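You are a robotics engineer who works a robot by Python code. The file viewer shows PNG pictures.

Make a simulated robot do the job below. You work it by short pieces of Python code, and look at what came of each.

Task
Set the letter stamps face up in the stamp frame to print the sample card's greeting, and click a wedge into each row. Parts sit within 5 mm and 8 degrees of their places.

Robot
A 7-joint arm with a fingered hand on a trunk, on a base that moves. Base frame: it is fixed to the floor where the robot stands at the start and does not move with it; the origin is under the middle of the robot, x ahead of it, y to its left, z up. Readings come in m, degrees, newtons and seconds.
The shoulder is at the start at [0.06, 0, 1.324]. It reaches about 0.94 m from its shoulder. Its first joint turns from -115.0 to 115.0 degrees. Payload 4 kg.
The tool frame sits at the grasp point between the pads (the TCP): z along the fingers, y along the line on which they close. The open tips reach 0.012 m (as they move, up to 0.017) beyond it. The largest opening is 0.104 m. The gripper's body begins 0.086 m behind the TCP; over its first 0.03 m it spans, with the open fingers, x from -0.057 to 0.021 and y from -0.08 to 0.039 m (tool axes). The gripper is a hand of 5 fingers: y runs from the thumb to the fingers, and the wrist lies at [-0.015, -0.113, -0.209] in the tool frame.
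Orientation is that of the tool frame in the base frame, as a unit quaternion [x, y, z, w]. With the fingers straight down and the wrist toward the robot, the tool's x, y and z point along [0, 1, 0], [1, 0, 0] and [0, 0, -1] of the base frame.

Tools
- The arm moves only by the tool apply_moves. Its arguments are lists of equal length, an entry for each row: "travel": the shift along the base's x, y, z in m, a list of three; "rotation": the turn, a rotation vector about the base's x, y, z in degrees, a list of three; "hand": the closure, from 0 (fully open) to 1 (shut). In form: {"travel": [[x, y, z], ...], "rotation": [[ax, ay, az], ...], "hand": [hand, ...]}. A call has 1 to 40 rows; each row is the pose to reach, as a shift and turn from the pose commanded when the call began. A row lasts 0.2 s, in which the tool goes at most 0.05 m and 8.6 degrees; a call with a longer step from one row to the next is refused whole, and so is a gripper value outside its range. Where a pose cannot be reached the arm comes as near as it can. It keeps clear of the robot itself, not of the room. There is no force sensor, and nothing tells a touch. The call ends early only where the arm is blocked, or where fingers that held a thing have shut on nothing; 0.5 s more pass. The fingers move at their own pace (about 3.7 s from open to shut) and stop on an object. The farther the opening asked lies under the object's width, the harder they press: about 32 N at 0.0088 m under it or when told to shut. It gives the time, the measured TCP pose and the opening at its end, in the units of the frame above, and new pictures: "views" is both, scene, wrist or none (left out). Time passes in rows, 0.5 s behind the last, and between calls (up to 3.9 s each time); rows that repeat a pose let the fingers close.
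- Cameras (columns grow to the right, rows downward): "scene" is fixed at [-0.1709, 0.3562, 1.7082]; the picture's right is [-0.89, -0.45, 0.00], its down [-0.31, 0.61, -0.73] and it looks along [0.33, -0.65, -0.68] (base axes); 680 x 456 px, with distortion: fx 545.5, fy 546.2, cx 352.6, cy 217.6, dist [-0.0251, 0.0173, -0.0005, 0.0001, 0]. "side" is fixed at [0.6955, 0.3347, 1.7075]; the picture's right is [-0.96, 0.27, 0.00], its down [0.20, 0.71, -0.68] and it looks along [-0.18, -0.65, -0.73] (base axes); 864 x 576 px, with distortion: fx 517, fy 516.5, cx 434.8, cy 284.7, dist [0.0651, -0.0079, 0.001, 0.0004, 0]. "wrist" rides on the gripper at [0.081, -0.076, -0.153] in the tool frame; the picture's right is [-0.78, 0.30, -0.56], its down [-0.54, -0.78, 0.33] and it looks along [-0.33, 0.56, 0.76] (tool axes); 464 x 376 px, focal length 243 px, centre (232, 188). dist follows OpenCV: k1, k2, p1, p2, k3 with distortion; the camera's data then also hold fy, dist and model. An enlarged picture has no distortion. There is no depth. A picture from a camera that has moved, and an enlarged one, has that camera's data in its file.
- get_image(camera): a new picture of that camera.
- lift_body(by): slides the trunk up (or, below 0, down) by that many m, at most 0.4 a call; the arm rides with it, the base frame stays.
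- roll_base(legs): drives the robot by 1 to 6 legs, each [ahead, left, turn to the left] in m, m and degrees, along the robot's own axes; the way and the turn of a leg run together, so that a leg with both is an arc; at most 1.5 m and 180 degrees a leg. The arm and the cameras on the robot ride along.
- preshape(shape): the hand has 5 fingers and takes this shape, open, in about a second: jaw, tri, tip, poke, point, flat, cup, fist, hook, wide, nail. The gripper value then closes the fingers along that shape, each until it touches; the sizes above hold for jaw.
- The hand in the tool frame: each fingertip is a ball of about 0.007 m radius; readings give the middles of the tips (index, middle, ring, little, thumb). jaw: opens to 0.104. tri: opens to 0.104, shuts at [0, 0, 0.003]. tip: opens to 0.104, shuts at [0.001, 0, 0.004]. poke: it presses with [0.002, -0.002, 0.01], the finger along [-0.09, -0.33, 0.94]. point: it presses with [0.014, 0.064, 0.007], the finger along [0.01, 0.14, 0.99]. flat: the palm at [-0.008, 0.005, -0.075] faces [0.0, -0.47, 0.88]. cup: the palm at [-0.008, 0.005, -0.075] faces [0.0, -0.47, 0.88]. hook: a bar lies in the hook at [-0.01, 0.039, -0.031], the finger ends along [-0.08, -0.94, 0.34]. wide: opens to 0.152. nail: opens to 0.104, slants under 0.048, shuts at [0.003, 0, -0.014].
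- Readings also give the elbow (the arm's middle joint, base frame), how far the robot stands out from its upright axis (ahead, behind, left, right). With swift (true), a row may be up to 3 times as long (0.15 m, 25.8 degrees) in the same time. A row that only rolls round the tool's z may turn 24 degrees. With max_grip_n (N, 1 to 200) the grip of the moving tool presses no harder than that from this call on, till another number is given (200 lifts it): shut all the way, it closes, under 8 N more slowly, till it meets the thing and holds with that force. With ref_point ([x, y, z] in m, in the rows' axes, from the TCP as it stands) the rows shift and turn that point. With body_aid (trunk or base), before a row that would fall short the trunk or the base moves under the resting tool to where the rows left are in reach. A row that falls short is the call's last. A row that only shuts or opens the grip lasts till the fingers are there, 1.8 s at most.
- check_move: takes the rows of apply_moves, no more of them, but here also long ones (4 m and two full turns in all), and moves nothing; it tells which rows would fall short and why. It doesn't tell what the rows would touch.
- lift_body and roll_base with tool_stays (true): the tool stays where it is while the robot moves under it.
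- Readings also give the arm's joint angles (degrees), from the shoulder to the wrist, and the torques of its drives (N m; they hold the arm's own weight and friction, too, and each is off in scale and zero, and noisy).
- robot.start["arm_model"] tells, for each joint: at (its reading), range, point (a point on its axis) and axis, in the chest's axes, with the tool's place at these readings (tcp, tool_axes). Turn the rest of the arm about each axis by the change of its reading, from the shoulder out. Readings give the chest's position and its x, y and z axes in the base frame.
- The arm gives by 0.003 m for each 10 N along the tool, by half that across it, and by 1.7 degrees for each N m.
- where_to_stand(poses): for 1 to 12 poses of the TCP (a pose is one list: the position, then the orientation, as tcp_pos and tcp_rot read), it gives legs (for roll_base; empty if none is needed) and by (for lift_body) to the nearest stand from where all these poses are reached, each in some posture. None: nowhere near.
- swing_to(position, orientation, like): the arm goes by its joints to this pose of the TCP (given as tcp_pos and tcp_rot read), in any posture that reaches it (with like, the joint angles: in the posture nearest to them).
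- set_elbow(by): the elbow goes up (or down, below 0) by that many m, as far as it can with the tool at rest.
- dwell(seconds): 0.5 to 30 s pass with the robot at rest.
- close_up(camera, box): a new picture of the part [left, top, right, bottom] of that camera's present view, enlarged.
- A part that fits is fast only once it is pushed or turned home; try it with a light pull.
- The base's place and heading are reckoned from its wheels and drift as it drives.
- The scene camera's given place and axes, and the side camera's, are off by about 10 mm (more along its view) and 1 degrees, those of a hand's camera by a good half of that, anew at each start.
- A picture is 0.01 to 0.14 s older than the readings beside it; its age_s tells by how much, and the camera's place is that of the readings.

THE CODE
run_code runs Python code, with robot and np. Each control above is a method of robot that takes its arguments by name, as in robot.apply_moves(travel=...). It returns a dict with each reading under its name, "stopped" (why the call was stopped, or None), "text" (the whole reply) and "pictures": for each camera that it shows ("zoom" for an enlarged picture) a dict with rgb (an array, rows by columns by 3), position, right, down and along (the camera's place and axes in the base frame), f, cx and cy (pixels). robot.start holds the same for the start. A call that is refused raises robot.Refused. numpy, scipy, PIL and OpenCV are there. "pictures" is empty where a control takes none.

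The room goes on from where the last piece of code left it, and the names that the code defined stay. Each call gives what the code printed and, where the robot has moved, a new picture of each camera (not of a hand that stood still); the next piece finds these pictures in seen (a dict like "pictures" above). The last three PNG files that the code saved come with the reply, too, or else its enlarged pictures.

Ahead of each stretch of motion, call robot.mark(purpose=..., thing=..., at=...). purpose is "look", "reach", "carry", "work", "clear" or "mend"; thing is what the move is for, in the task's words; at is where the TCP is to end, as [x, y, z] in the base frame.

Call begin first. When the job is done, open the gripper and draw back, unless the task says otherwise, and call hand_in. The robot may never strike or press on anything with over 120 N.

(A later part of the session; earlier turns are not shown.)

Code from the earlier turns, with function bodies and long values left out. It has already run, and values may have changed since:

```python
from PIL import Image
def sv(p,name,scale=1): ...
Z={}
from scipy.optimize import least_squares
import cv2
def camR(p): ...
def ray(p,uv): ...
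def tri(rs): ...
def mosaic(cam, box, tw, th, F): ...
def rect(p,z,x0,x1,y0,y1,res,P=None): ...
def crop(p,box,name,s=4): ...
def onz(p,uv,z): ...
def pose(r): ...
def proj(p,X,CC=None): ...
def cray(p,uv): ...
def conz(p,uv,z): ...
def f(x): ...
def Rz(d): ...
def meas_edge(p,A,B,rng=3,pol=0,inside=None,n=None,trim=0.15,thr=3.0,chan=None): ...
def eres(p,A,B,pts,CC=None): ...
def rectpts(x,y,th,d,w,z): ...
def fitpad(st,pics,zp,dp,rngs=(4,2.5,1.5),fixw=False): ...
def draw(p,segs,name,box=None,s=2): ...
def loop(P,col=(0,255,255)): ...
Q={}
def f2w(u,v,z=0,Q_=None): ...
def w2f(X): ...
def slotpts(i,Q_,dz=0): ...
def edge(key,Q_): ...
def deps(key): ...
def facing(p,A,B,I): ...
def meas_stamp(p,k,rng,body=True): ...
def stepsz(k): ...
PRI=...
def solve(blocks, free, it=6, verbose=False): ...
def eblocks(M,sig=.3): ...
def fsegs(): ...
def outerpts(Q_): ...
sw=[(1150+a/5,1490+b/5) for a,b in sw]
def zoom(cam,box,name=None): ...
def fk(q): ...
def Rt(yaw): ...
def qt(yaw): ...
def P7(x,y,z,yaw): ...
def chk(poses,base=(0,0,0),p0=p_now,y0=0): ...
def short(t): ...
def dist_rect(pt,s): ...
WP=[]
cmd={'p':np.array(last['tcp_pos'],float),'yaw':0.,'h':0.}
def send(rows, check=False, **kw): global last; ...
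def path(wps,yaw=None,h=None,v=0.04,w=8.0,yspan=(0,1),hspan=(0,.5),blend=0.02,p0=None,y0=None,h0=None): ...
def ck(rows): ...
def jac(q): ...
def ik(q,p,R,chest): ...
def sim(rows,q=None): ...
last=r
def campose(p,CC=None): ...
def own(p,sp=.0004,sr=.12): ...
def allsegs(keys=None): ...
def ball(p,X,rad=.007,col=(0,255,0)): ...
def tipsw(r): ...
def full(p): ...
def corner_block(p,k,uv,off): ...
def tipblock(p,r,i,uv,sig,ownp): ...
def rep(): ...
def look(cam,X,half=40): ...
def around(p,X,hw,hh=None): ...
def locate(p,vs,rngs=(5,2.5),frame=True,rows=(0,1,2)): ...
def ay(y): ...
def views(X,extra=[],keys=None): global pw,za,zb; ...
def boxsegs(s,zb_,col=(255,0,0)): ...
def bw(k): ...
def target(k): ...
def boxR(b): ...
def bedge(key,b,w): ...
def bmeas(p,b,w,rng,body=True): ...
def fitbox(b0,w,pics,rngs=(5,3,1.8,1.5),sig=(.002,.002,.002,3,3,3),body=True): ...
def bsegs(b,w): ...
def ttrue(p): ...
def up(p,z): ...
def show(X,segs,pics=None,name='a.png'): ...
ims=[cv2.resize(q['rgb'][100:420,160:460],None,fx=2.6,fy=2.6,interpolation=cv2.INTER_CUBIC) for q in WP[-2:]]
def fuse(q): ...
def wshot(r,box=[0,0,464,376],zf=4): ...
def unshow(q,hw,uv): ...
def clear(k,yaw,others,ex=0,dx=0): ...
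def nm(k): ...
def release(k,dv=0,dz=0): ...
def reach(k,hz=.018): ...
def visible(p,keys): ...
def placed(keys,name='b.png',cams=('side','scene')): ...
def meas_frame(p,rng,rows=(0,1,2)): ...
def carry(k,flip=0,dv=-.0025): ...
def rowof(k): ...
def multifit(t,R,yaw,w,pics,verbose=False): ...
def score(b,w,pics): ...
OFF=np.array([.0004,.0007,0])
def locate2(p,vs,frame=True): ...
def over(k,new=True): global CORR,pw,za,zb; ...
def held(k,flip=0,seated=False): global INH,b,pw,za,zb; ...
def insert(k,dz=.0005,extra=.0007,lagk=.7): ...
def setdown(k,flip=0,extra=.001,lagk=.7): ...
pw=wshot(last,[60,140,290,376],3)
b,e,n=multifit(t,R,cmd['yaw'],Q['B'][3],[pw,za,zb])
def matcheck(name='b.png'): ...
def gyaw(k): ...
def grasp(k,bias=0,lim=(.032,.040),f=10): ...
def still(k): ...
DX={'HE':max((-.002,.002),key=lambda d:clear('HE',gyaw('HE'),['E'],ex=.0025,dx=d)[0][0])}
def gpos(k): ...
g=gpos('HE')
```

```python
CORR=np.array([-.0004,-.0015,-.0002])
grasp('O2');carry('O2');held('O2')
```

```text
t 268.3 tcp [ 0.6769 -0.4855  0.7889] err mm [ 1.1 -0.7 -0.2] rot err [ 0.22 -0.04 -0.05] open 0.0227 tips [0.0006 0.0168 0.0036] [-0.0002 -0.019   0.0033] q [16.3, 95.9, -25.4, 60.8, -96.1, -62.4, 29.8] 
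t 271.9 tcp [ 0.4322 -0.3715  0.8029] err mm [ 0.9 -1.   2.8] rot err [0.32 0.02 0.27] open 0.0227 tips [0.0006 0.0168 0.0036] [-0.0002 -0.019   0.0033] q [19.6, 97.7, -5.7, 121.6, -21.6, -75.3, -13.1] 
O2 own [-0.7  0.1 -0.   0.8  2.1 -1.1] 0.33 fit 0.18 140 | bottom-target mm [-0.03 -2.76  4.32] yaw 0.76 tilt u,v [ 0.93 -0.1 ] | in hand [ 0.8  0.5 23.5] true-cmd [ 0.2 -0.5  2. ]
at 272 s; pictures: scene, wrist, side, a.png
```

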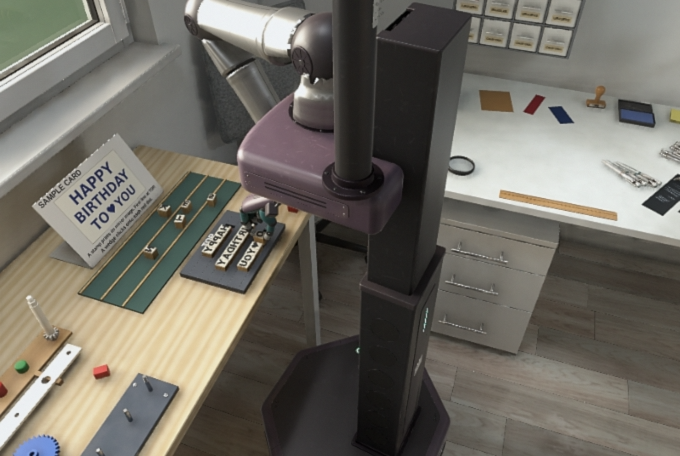

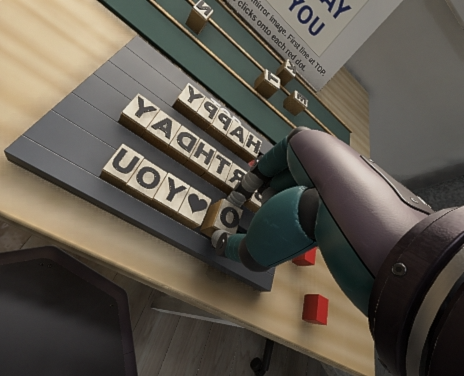

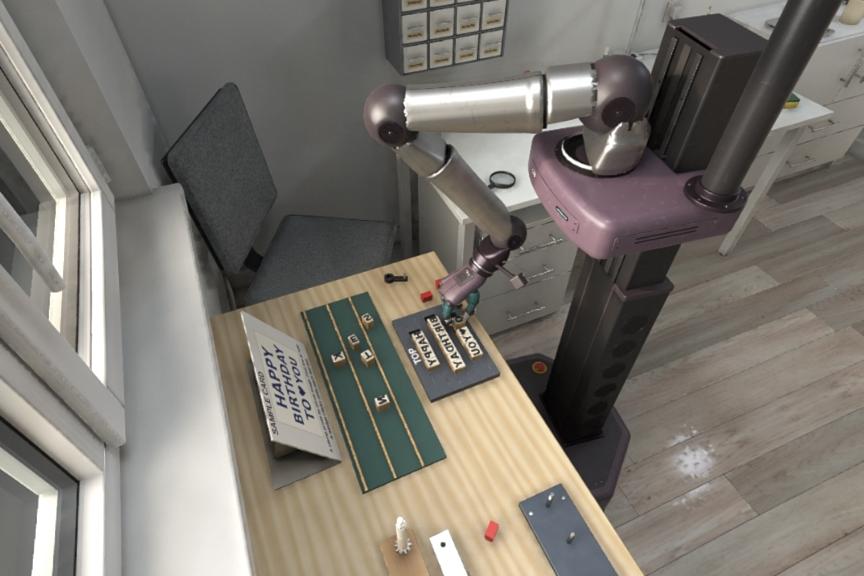

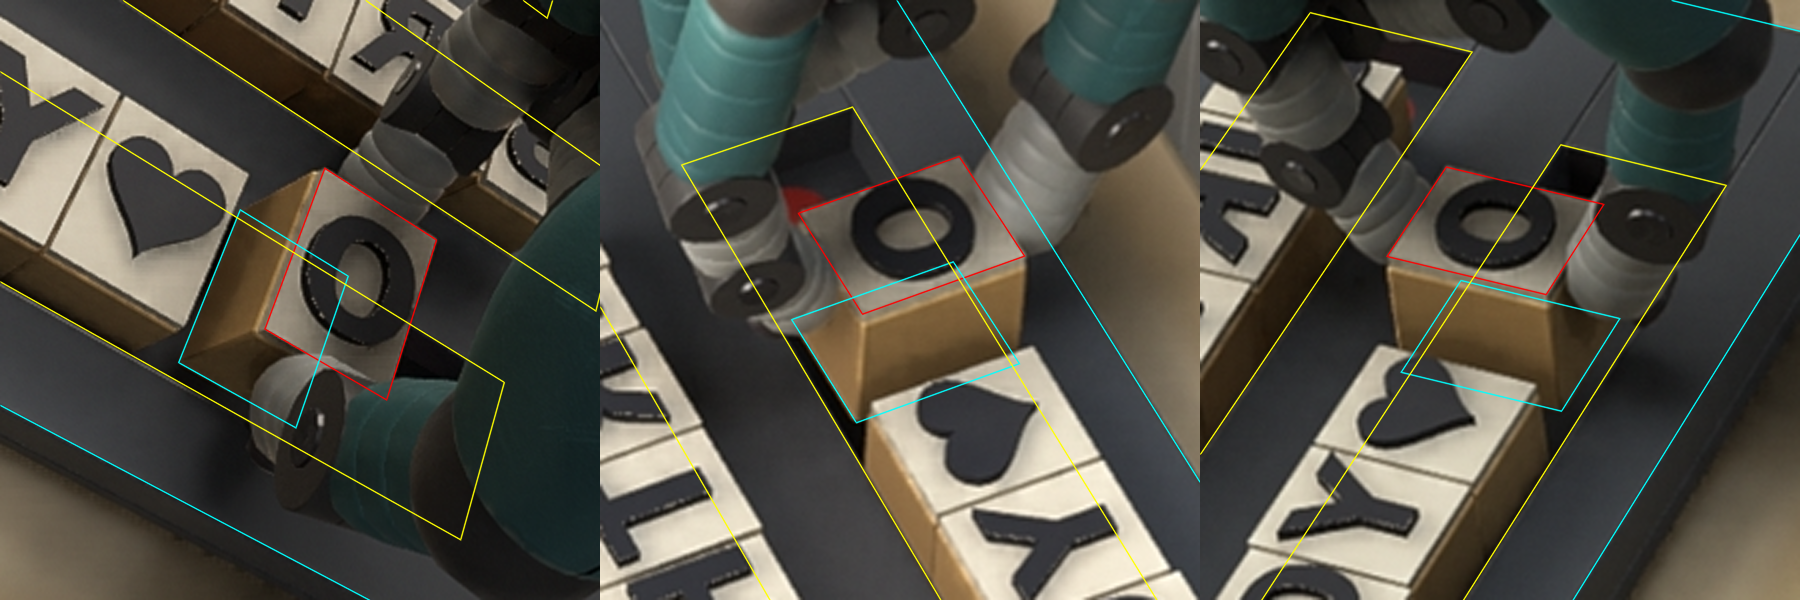

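```python
b[2]-=.0005
setdown('O2',extra=.0012);still('T1');reach('T1');over('T1');placed(['R','I','B']+rowof('U')[2:])
```

```text
t 273.4 tcp [ 0.4302 -0.3677  0.787 ] err mm [-0.7 -1.1 -0.4] rot err [-0.08 -0.09  0.13] open 0.0232 tips [0.0006 0.0168 0.0036] [-0.0002 -0.019   0.0033] q [19.5, 100.0, -4.5, 119.6, -19.6, -75.4, -13.6] 
O2 own [ 0.2  0.5  1.1  1.8 -0.1 -1.8] 0.62 fit 0.13 92 | bottom-target mm [ 0.12  0.33 -9.19] yaw 0.01 tilt u,v [0.38 0.09] | in hand [ 0.7  0.4 23.1] true-cmd [ 0.3 -1.1  0.8]
t 274.9 tcp [ 0.4303 -0.3677  0.7866] err mm [-0.6 -1.1 -0.8] rot err [-0.08 -0.09  0.13] open 0.0333 tips [-0.0005  0.0227  0.0039] [-0.0016 -0.0228  0.0023] q [19.5, 100.0, -4.5, 119.5, -19.6, -75.4, -13.6] 
T1 still? 0.12 0.2 0.17 114
t 279.1 tcp [ 0.6518 -0.3374  0.8079] err mm [1.  0.4 1. ] rot err [-0.04  0.23 -0.35] open 0.0335 tips [-0.0005  0.0227  0.0039] [-0.0016 -0.0228  0.0023] q [-3.9, 93.1, -26.0, 64.6, -110.4, -68.4, 15.8] 
T1 sees ['E', 'S', 'T1'] e 0.83 own [-0.8 -2.2  0.8  1.4 -0.5 -0.2] true-cmd [ 0.4 -1.8  1.8]
  R off mm [-0.5  1.5 -0. ] yaw 1.0 tilt [0.7 0.2] 0.09 49
  I off mm [0.1 2.1 0. ] yaw 1.0 tilt [1.3 0.2] 0.06 52
  B off mm [-0.7  1.7 -0. ] yaw 0.9 tilt [-0.  0.] 0.11 53
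  Y3 off mm [0.4 0.9 0.1] yaw -0.2 tilt [0.4 0.1] 0.17 67
  HE off mm [0.5 1.1 0.1] yaw -0.1 tilt [0.5 0. ] 0.14 65
  O2 off mm [0.4 0.3 0. ] yaw 0.1 tilt [0. 0.] 0.11 64
at 279 s; pictures: scene, wrist, side, a.png, b.png
```

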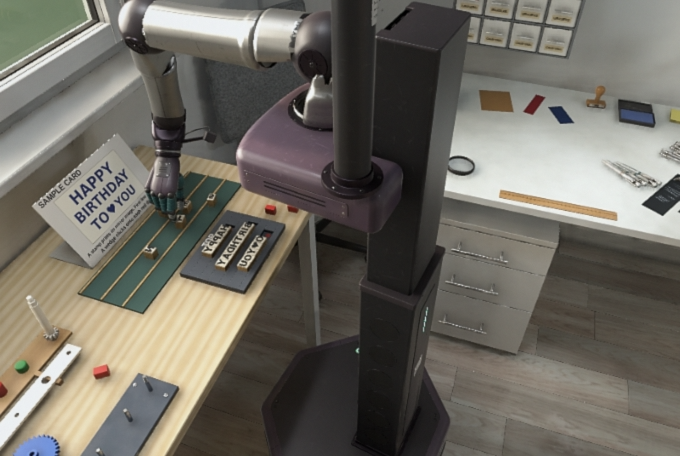

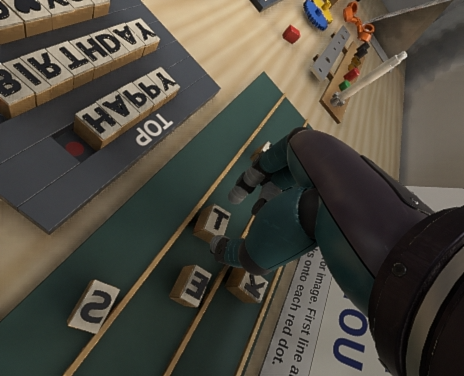

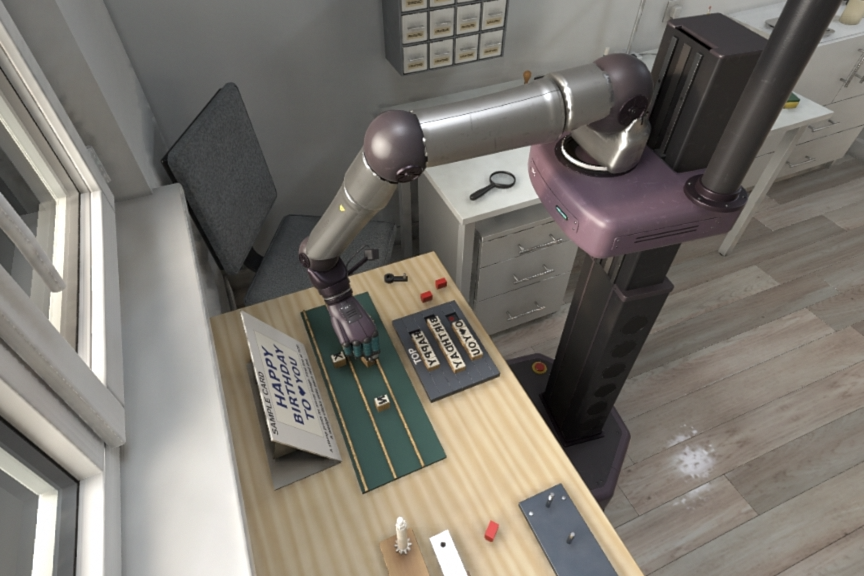

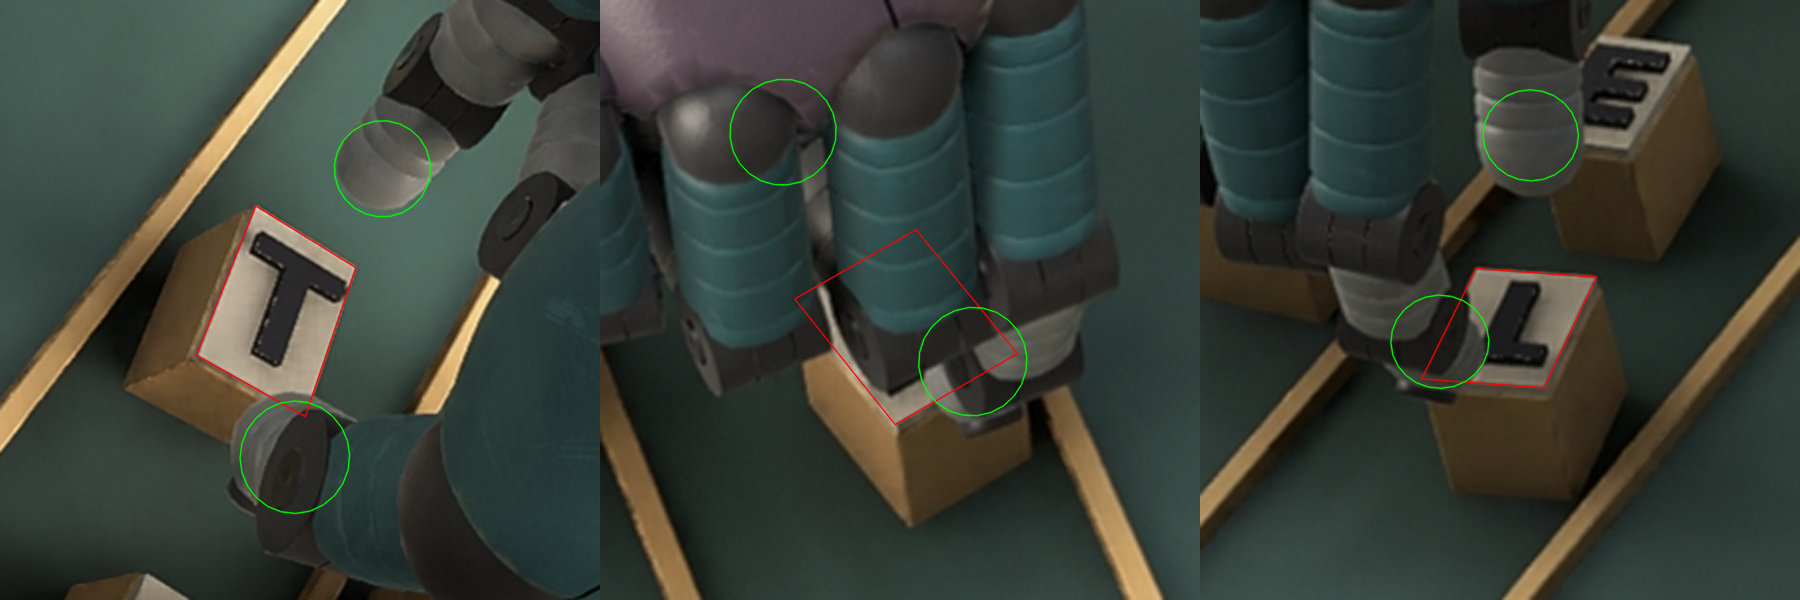

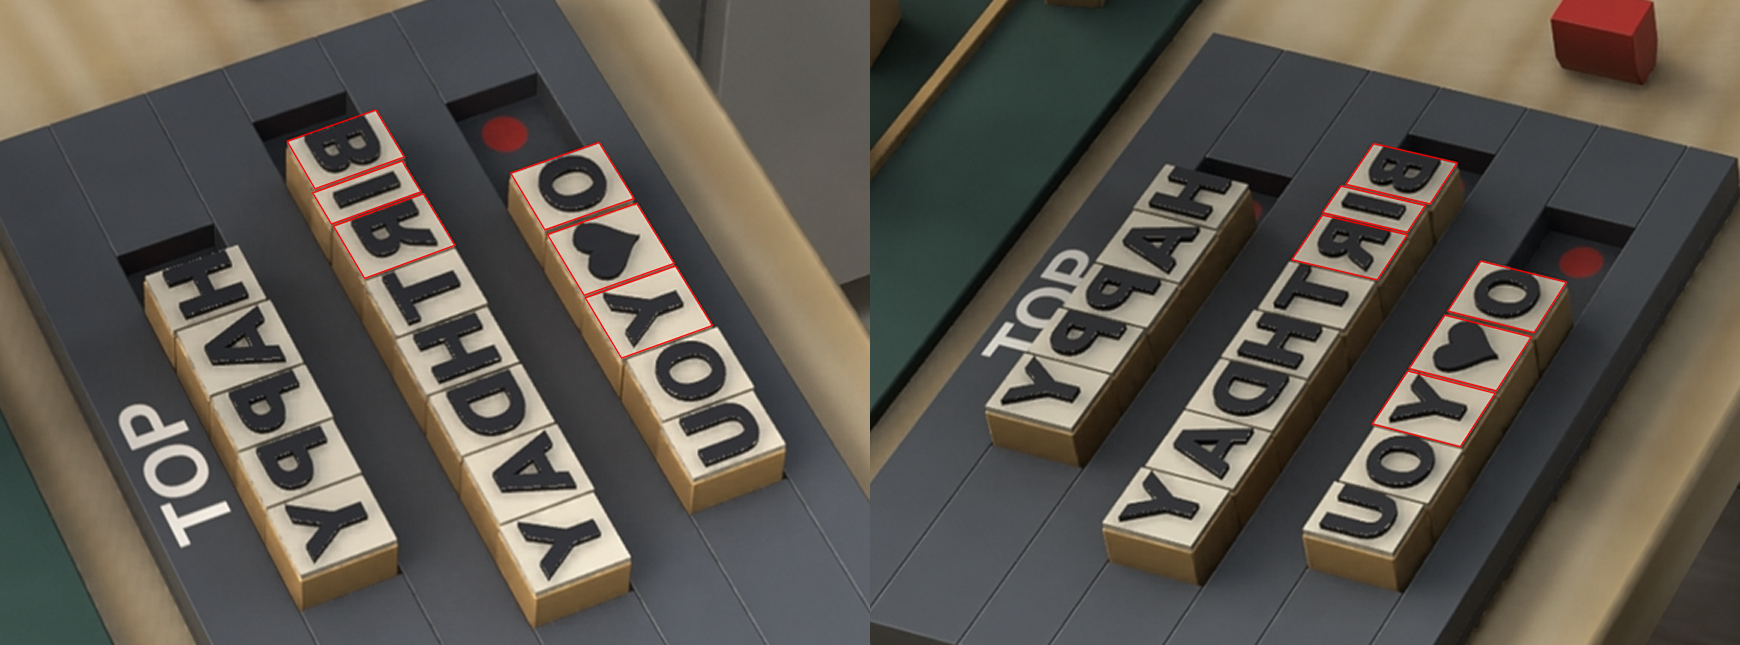

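```python
WD={'L':.0254,'W':.0154,'H':.0210,'hc':.006,'Wb':.010}
def wverts(b,D=None):
    D=D or WD;R=boxR(b)
    return [rectpts(0,0,0,D['L'],w,z)@R.T+b[:3] for w,z in((D['W'],D['H']),(D['W'],D['hc']),(D['Wb'],0))]
from scipy.spatial import ConvexHull
def wmeas(p,b,rng,D=None,toponly=False,inner=True):
    V=np.vstack(wverts(b,D));U=proj(p,V);h=list(ConvexHull(U).vertices);out=[];I=V.mean(0);hs=set()
    for i,j in zip(h,h[1:]+h[:1]):
        hs.add(frozenset((i,j)))
        if toponly and min(i,j)>3: continue
        m=meas_edge(p,V[i],V[j],rng,-1,I,thr=6,chan=[1,-1.3,.3],trim=.12)
        if len(m): out.append((p,(i,j),m))
    if inner:
      for i in range(4):
        j=(i+1)%4
        if frozenset((i,j)) not in hs:
            m=meas_edge(p,V[i],V[j],rng,0,I,thr=3,trim=.12)
            if len(m): out.append((p,(i,j),m[::2]))
    return out
def fitw(b0,pics,rngs=(6,4,2.5,1.5),sig=(.004,.004,.003,8,3,3),toponly=False,inner=True):
    Q['_b']=np.array(b0,float);PRI['_b']=(np.array(b0,float),np.array(sig))
    for rng in rngs:
        M=[m for p in pics for m in wmeas(p,Q['_b'],rng*(1.4 if p['cam']=='wrist' else 1),None,toponly,inner and rng<3)];sg=max(.4,rng/4)
        def blk(p,key,m):
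            def f(Q_):
                V=np.vstack(wverts(Q_['_b']));return eres(p,V[key[0]],V[key[1]],m,Q_)/sg
            return (f,['_b'],True)
        e,_=solve([blk(*m) for m in M],['_b'],it=4)
    return Q.pop('_b'),e*sg,sum(len(m[2]) for m in M)
def wsegs(b):
    T,Mi,B=wverts(b);c=(0,255,255)
    return loop(T,c)+loop(B,(0,255,0))+[(T[i],Mi[i],c) for i in range(4)]+[(Mi[i],B[i],c) for i in range(4)]
ZTAB=.7600
WB={};WPI={}
for k,uv,th in (('W1',(444,406),9),('W2',(564,296),9)):
    X=conz(Z['wd'],uv,ZTAB+.021);WB[k]=np.r_[X[:2],ZTAB,th,0,0]
X=conz(Z['side0'],np.mean(sw,0),ZTAB+.021);WB['W3']=np.r_[X[:2],ZTAB,46.5,0,0]
for k in WB:
    X=WB[k][:3];WPI[k]=[look('side',X),look('scene',X)]+([WP[0]] if k!='W3' else [])
    WB[k],e,n=fitw(WB[k],WPI[k],sig=(.004,.004,.002,8,.1,.1));print(k,WB[k],e,n)
keys=list(WD)
for rng in (2.5,1.5):
    MM=[(k,m) for k in WB for p in WPI[k] for m in wmeas(p,WB[k],rng)]
    def f(x):
        D=dict(zip(keys,x[:5]));Vs={k:np.vstack(wverts(np.r_[x[6+3*i:8+3*i],x[5],x[8+3*i],0,0],D)) for i,k in enumerate(WB)}
        return np.concatenate([eres(p,Vs[k][ij[0]],Vs[k][ij[1]],m) for k,(p,ij,m) in MM])
    s_=least_squares(f,np.r_[[WD[k] for k in keys],ZTAB,np.concatenate([WB[k][[0,1,3]] for k in WB])],loss='soft_l1',f_scale=.3,x_scale=np.r_[[1e-3]*6,[1e-3,1e-3,1]*3])
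    WD=dict(zip(keys,s_.x[:5]));ZTAB=s_.x[5]
    for i,k in enumerate(WB): WB[k]=np.r_[s_.x[6+3*i:8+3*i],ZTAB,s_.x[8+3*i],0,0]
print(WD,ZTAB,WB,np.median(np.abs(s_.fun)))
ims=[cv2.resize(draw(q,wsegs(WB[k]),None,around(q,WB[k][:3]+[0,0,.01],75),3),(450,450)) for k in WB for q in WPI[k]]
Image.fromarray(np.vstack([np.hstack(ims[:4]),np.hstack(ims[4:])])).save('b.png')
CORR=np.array([.0004,-.0016,.0008])
grasp('T1');carry('T1');held('T1')
```

```text
W1 [ 0.47784 -0.48336  0.76024  9.77938 -0.15293  0.06905] 0.30188246436546806 128
W2 [ 0.43075 -0.51738  0.7601   8.85313 -0.08062  0.05916] 0.4482502534896611 130
Traceback (most recent call last):
  File "code79", line 40, in <module>
    X=WB[k][:3];WPI[k]=[look('side',X),look('scene',X)]+([WP[0]] if k!='W3' else [])
                        ~~~~^^^^^^^^^^
  File "code24", line 13, in look
    return zoom(cam,[u-w,v-w*2/3,u+w,v+w*2/3])
  File "code13", line 3, in zoom
    r=robot.close_up(camera=cam,box=[float(b) for b in box]); z=r['pictures']['zoom']; z['cam']=cam
Refused: 581.6149224401768 is not a number from 0 to 576
at 279 s; pictures: 852_zoom.png, 853_zoom.png, 854_zoom.png
```

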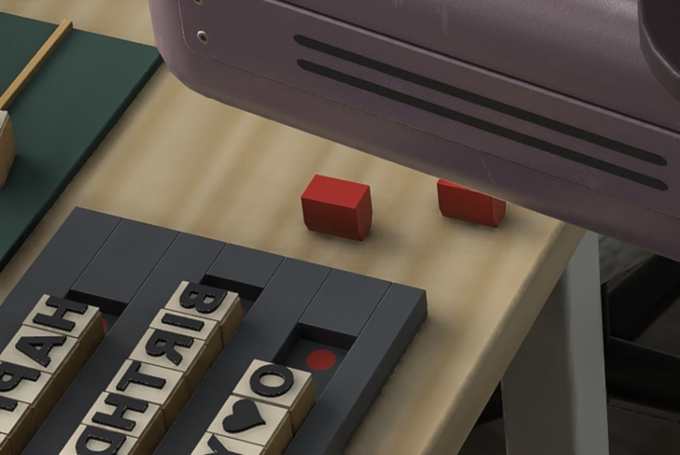

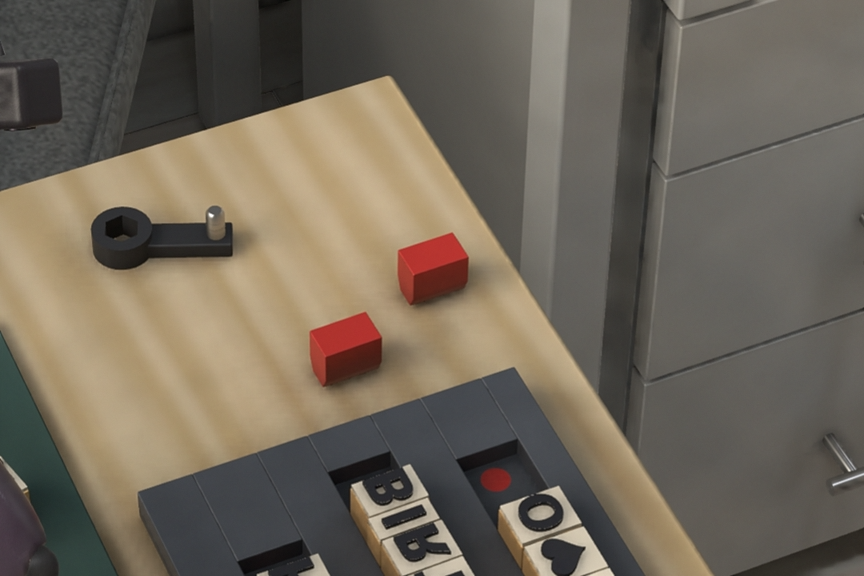

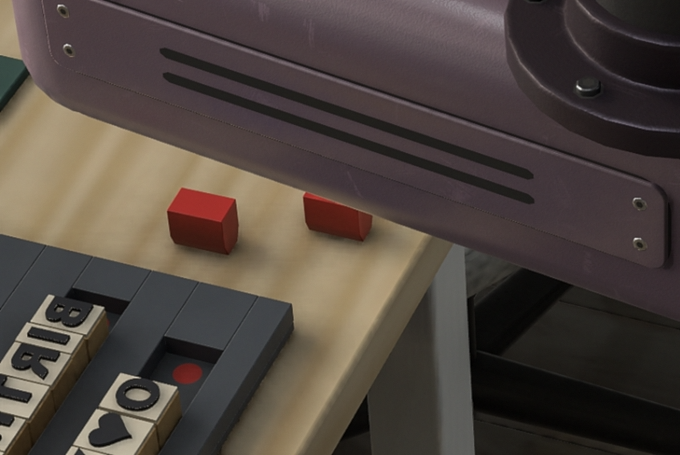

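```python
def look(cam,X):
    ps=robot.start['pictures'][cam]; o,R=campose({**ps,'cam':cam}); c=(np.array(X)-o)@R; x,y=c[:2]/c[2]; k=1+ps['dist'][0]*(x*x+y*y)
    u,v=x*k*ps['f']+ps['cx'],y*k*ps['f']+ps['cy']; w=72 if cam=='side' else 56.7; H,W=ps['rgb'].shape[:2]
    u=np.clip(u,w,W-w);v=np.clip(v,w*2/3,H-w*2/3)
    return zoom(cam,[u-w,v-w*2/3,u+w,v+w*2/3])
k='W3';X=WB[k][:3];WPI[k]=[look('side',X),look('scene',X)]
WB[k],e,n=fitw(WB[k],WPI[k],sig=(.004,.004,.002,8,.1,.1));print(k,WB[k],e,n)
keys=list(WD)
for rng in (2.5,1.5):
    MM=[(k,m) for k in WB for p in WPI[k] for m in wmeas(p,WB[k],rng)]
    def f(x):
        D=dict(zip(keys,x[:5]));Vs={k:np.vstack(wverts(np.r_[x[6+3*i:8+3*i],x[5],x[8+3*i],0,0],D)) for i,k in enumerate(WB)}
        return np.concatenate([eres(p,Vs[k][ij[0]],Vs[k][ij[1]],m) for k,(p,ij,m) in MM])
    s_=least_squares(f,np.r_[[WD[k] for k in keys],ZTAB,np.concatenate([WB[k][[0,1,3]] for k in WB])],loss='soft_l1',f_scale=.3,x_scale=np.r_[[1e-3]*6,[1e-3,1e-3,1]*3])
    WD=dict(zip(keys,s_.x[:5]));ZTAB=s_.x[5]
    for i,k in enumerate(WB): WB[k]=np.r_[s_.x[6+3*i:8+3*i],ZTAB,s_.x[8+3*i],0,0]
print(WD,ZTAB,WB,np.median(np.abs(s_.fun)))
ims=[cv2.resize(draw(q,wsegs(WB[k]),None,around(q,WB[k][:3]+[0,0,.01],75),3),(450,450)) for k in WB for q in WPI[k]]
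Image.fromarray(np.vstack([np.hstack(ims[:4]),np.hstack(ims[4:])])).save('b.png')
CORR=np.array([.0004,-.0016,.0008])
grasp('T1');carry('T1');held('T1')
```

```text
W3 [ 0.51208  0.06722  0.76008 46.74329 -0.05393 -0.15773] 0.27913550341003457 115
{'L': np.float64(0.02507527027808634), 'W': np.float64(0.015616158011010899), 'H': np.float64(0.021680592582085146), 'hc': np.float64(0.006255690842267711), 'Wb': np.float64(0.009967853379232939)} 0.7595943158810187 {'W1': array([ 0.47786, -0.48328,  0.75959,  9.8438 ,  0.     ,  0.     ]), 'W2': array([ 0.43081, -0.51739,  0.75959,  8.81248,  0.     ,  0.     ]), 'W3': array([ 0.51194,  0.06736,  0.75959, 46.62482,  0.     ,  0.     ])} 0.3006665378021073
t 281.7 tcp [ 0.6518 -0.336   0.7898] err mm [1.4 0.2 1.7] rot err [-0.02  0.11 -0.35] open 0.0245 tips [-0.0001  0.0176  0.0025] [-0.0002 -0.0183  0.0017] q [-3.4, 96.0, -25.7, 61.6, -109.9, -67.7, 16.2] 
t 286.0 tcp [ 0.4341 -0.3929  0.8018] err mm [-0.1 -2.   1.7] rot err [0.   0.   0.02] open 0.0245 tips [-0.0001  0.0176  0.0025] [-0.0002 -0.0183  0.0017] q [21.5, 97.2, -8.2, 120.3, -24.5, -74.3, -11.5] 
T1 own [-1.   0.   0.7  0.6  0.6 -0.7] 0.15 fit 0.16 134 | bottom-target mm [-0.8  -3.31  4.59] yaw 0.05 tilt u,v [0.55 0.63] | in hand [ 1.   1.3 22.9] true-cmd [-1.3 -1.4  1.7]
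at 286 s; pictures: scene, wrist, side, b.png, a.png
```

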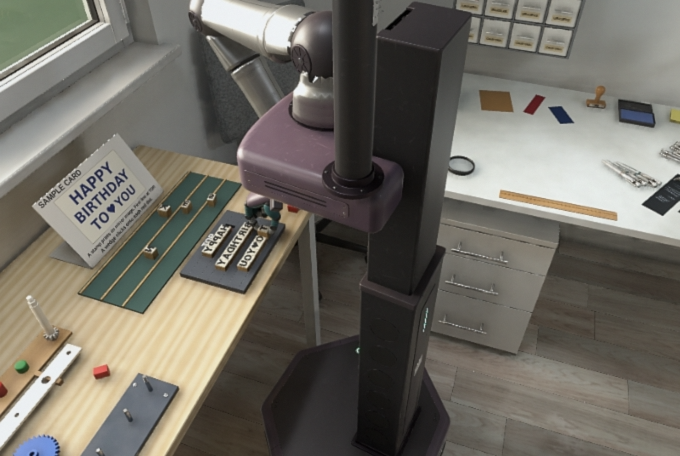

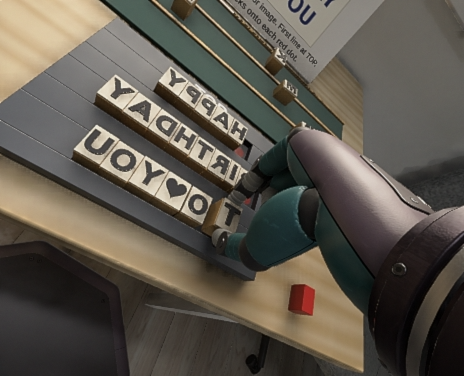

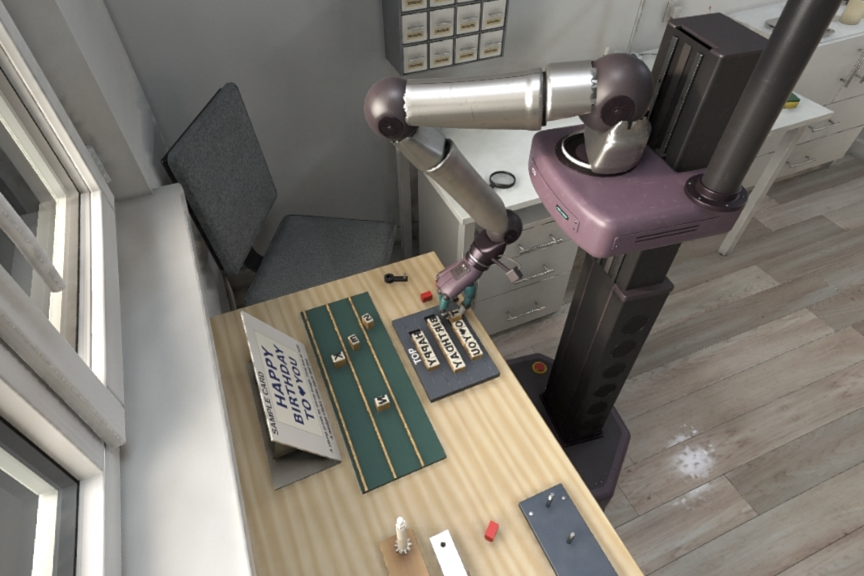

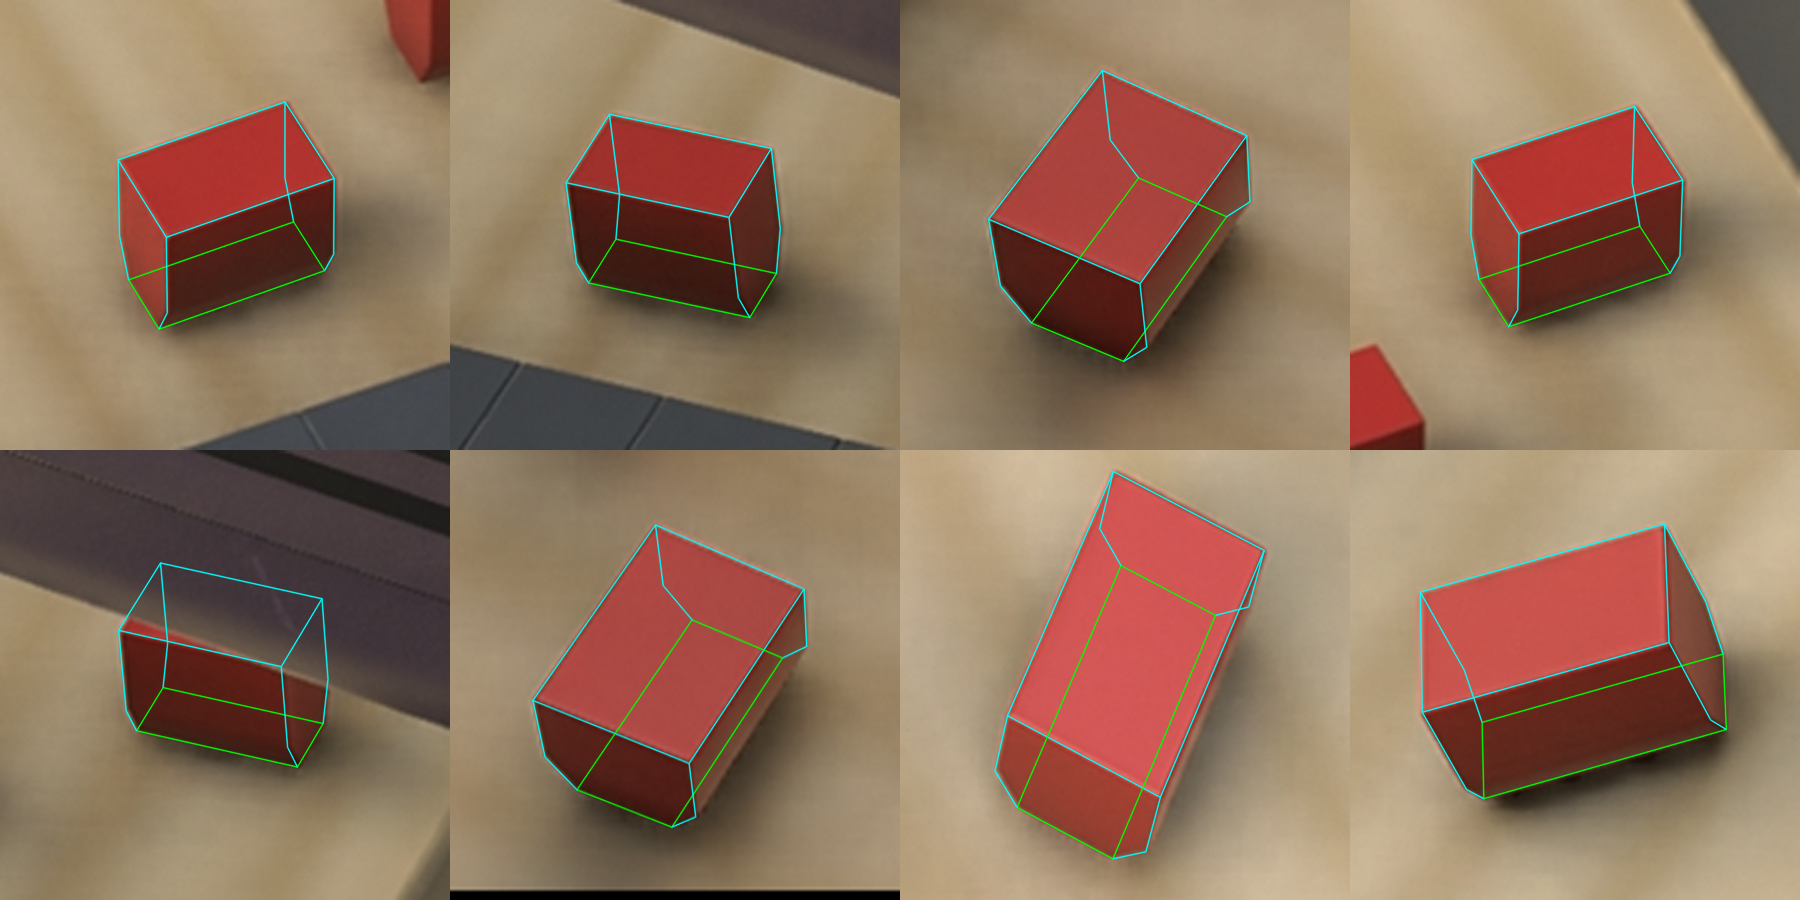

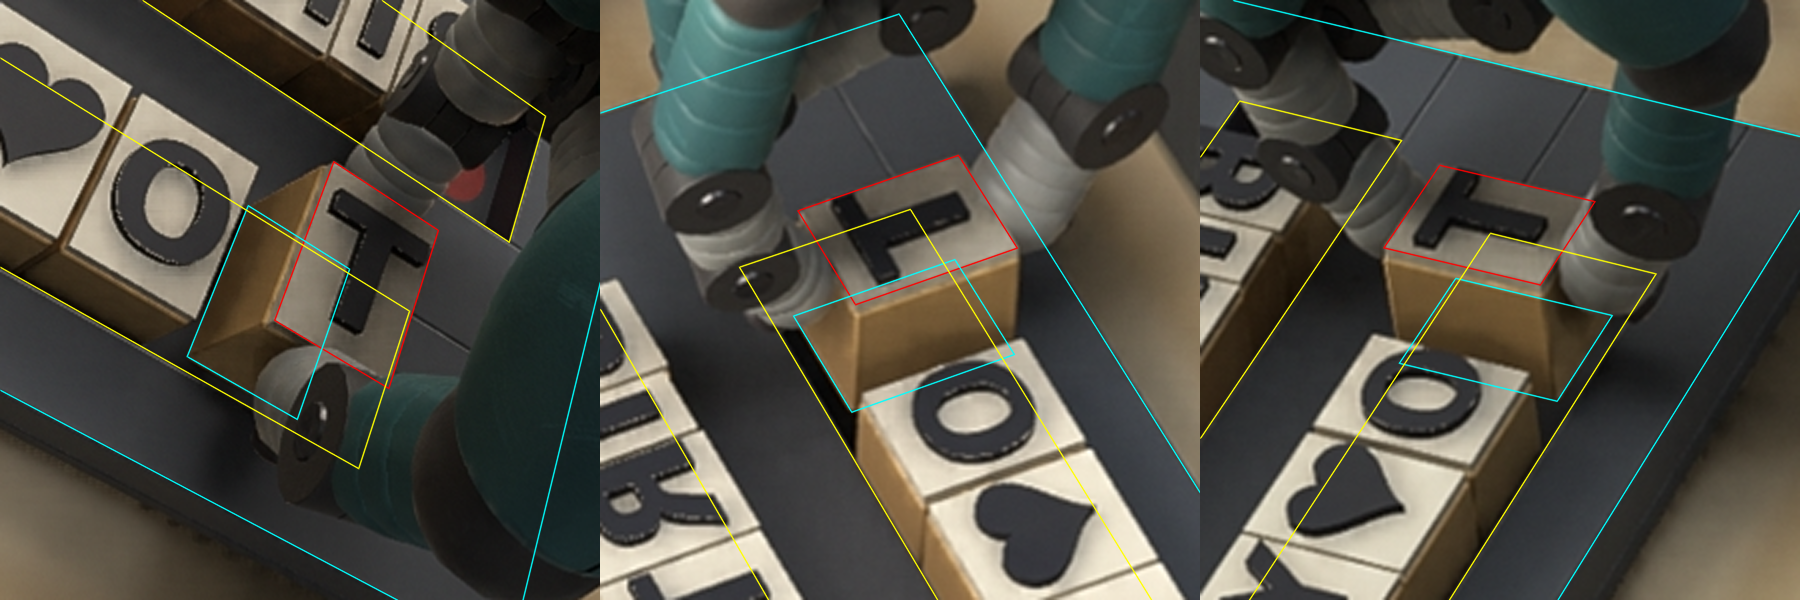

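```python
import inspect
setdown('T1',extra=.0012,lagk=.55)
```

```text
t 287.6 tcp [ 0.4338 -0.3872  0.7871] err mm [ 0.3 -0.8  0.4] rot err [0.   0.   0.07] open 0.0245 tips [-0.0001  0.0176  0.0025] [-0.0002 -0.0183  0.0017] q [21.2, 99.4, -7.4, 118.1, -23.5, -74.0, -11.9] 
T1 own [-0.8 -0.6  0.6  0.4  1.6 -0.9] 0.37 fit 0.08 91 | bottom-target mm [-0.06  1.23 -9.01] yaw 0.11 tilt u,v [0.32 0.21] | in hand [ 0.8  1.5 22.8] true-cmd [-0.7 -1.1  1.4]
t 288.4 tcp [ 0.4338 -0.3872  0.7869] err mm [ 0.3 -0.8  0.2] rot err [0.   0.   0.07] open 0.0287 tips [0.0003 0.0216 0.0035] [ 0.0001 -0.0204  0.0023] q [21.2, 99.4, -7.4, 118.0, -23.5, -74.0, -11.9]
at 288 s; pictures: scene, wrist, side, a.png
```

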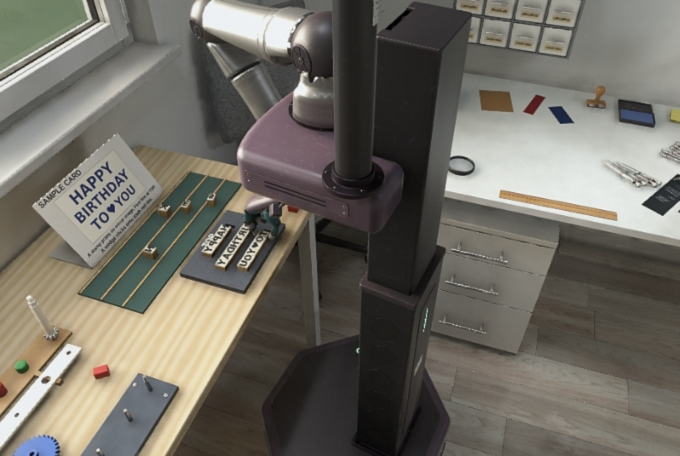

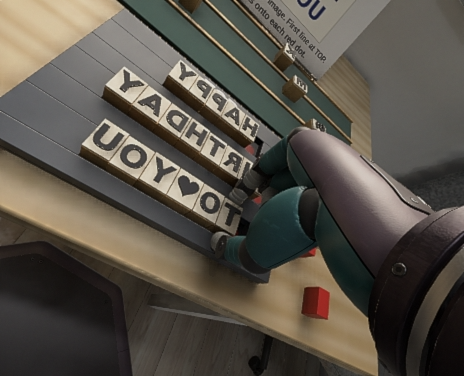

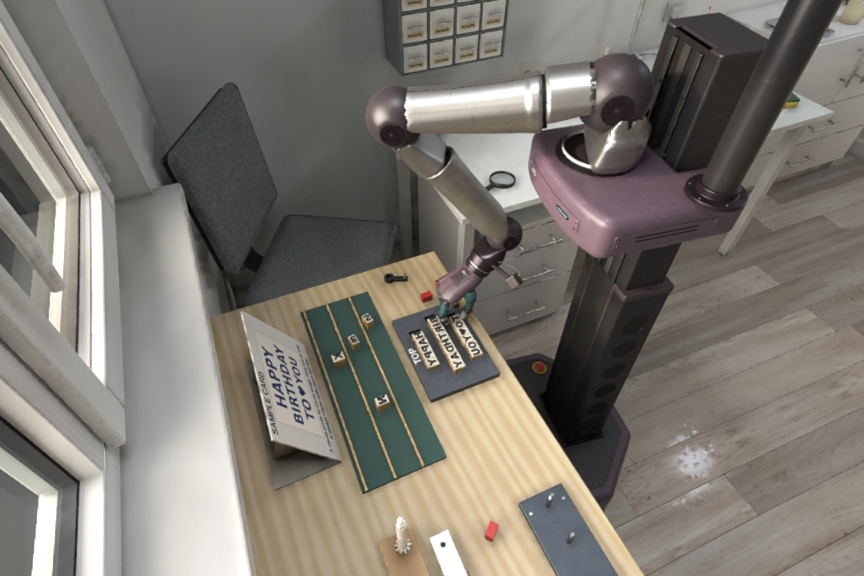

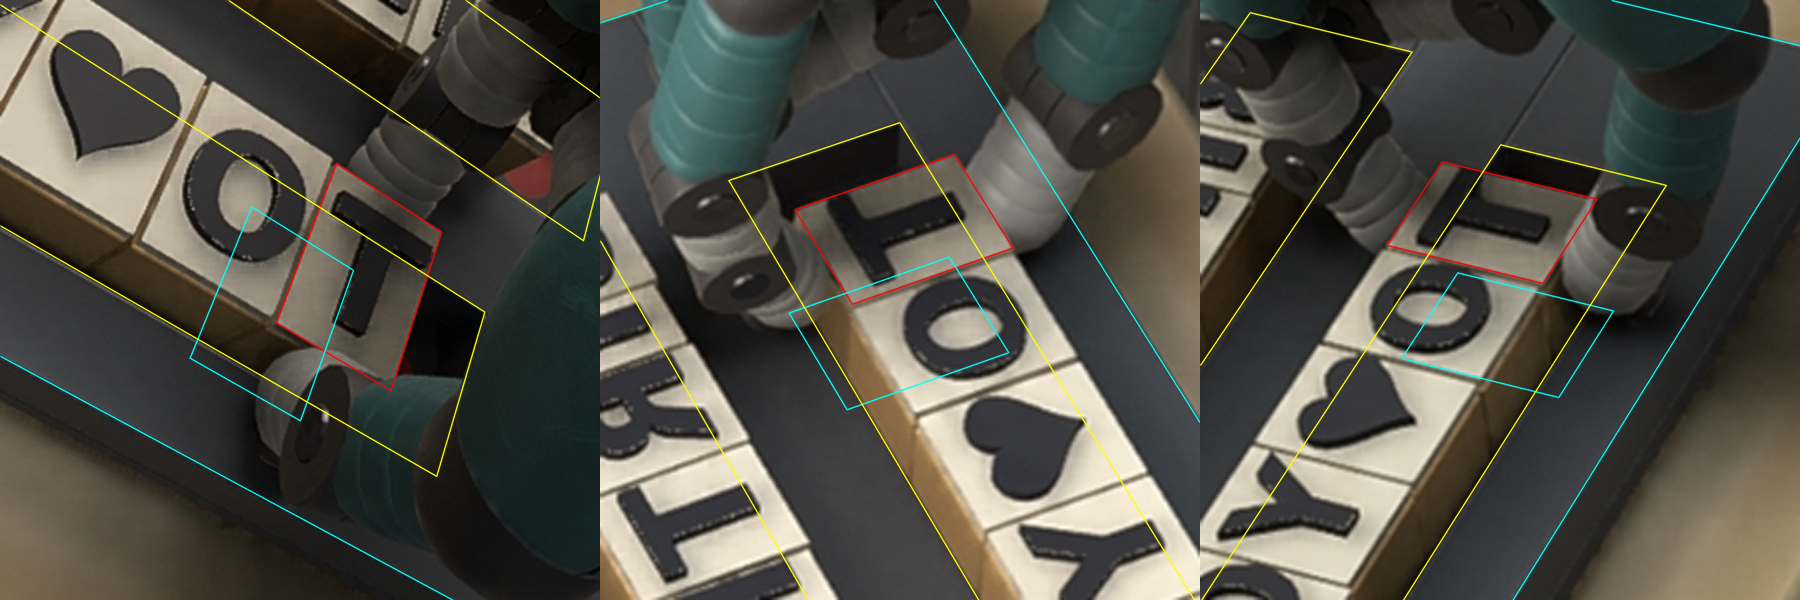

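```python
ims=[]
pw2=wshot(last,[270,220,360,340],4);own(pw2,.0008,.12);Q[pw2['own']]=Q[pw['own']].copy()
for k in WB:
    X=WB[k][:3]+[0,0,.011]
    a=look('side',X);c=look('scene',X)
    row=[cv2.resize(draw(q,wsegs(WB[k]),None,around(q,X,100),2),(400,400)) for q in (a,c)]
    row.append(cv2.resize(draw(pw2,wsegs(WB[k]),None,around(pw2,X,100),2),(400,400)) if k!='W3' else row[0]*0)
    ims.append(np.hstack(row))
Image.fromarray(np.vstack(ims)).save('a.png')
print(last['text'])
```

```text
t: 288.4
tcp_pos: [0.4338, -0.3872, 0.7869]
tcp_rot: [0.655, 0.756, 0.0, 0.0]
opening: 0.0287
shape: tip
fingertips: [[0.0003, 0.0216, 0.0035], [-0.0088, -0.0032, -0.0581], [-0.0251, -0.0067, -0.0657], [-0.0373, -0.0059, -0.0713], [0.0001, -0.0204, 0.0023]]
joint angles: [21.2, 99.4, -7.4, 118.0, -23.5, -74.0, -11.9]
joint torques: [1.05, -16.58, 0.51, 6.63, -0.24, -0.62, -0.14]
elbow: [0.53, -0.459, 1.2754]
joints allow a turn about the tool's z of: [80.0, -310.0]
trunk travel left (down, up): [-0.909, 0.081]
robot x, y, heading: [0.1493, -0.3334, 0.0]
stands out: [0.466, 0.276, 0.276, 0.276]
chest position: [0.1542, -0.3338, 1.3295]
chest axes: [[1.0, 0.0008, -0.0012], [-0.0008, 1.0, -0.0001], [0.0012, 0.0001, 1.0]]
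at 288 s; pictures: a.png
```

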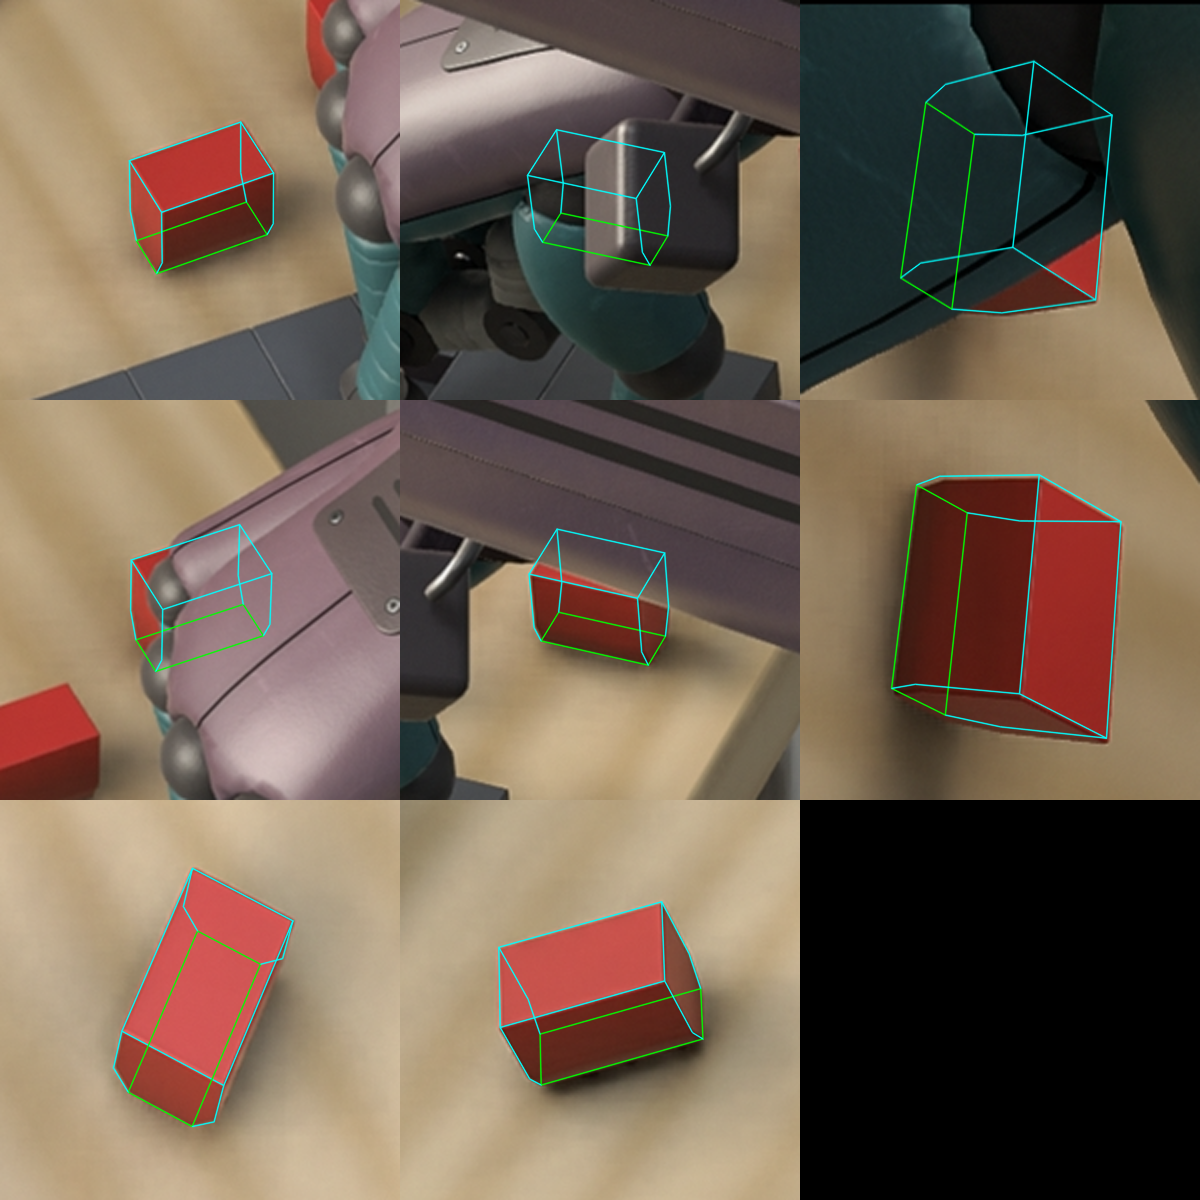

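```python
t,R=ttrue(pw)
za=look('side',t);zb=look('scene',t)
T=np.array(last['fingertips'])
ims=[]
for q in (za,zb):
    segs=ball(q,t+R@T[0])+ball(q,t+R@T[4])
    # grid in tool plane x=0
    for y in np.arange(-.06,.061,.01): segs.append((t+R@[0,y,.01],t+R@[0,y,-.04],(255,255,0) if abs(y)>1e-6 else (255,0,0)))
    for z in np.arange(-.04,.011,.01): segs.append((t+R@[0,-.06,z],t+R@[0,.06,z],(255,255,0) if abs(z)>1e-6 else (255,0,0)))
    ims.append(cv2.resize(draw(q,segs,None,around(q,t+[0,0,.01],220),2),(880,880)))
    print(np.array(around(q,t+[0,0,.01],220)).astype(int),q['rgb'].shape)
Image.fromarray(np.hstack(ims)).save('a.png')
```

```text
[213  51 653 491] (576, 864, 3)
[118 -10 558 429] (455, 680, 3)
at 288 s; pictures: a.png
```

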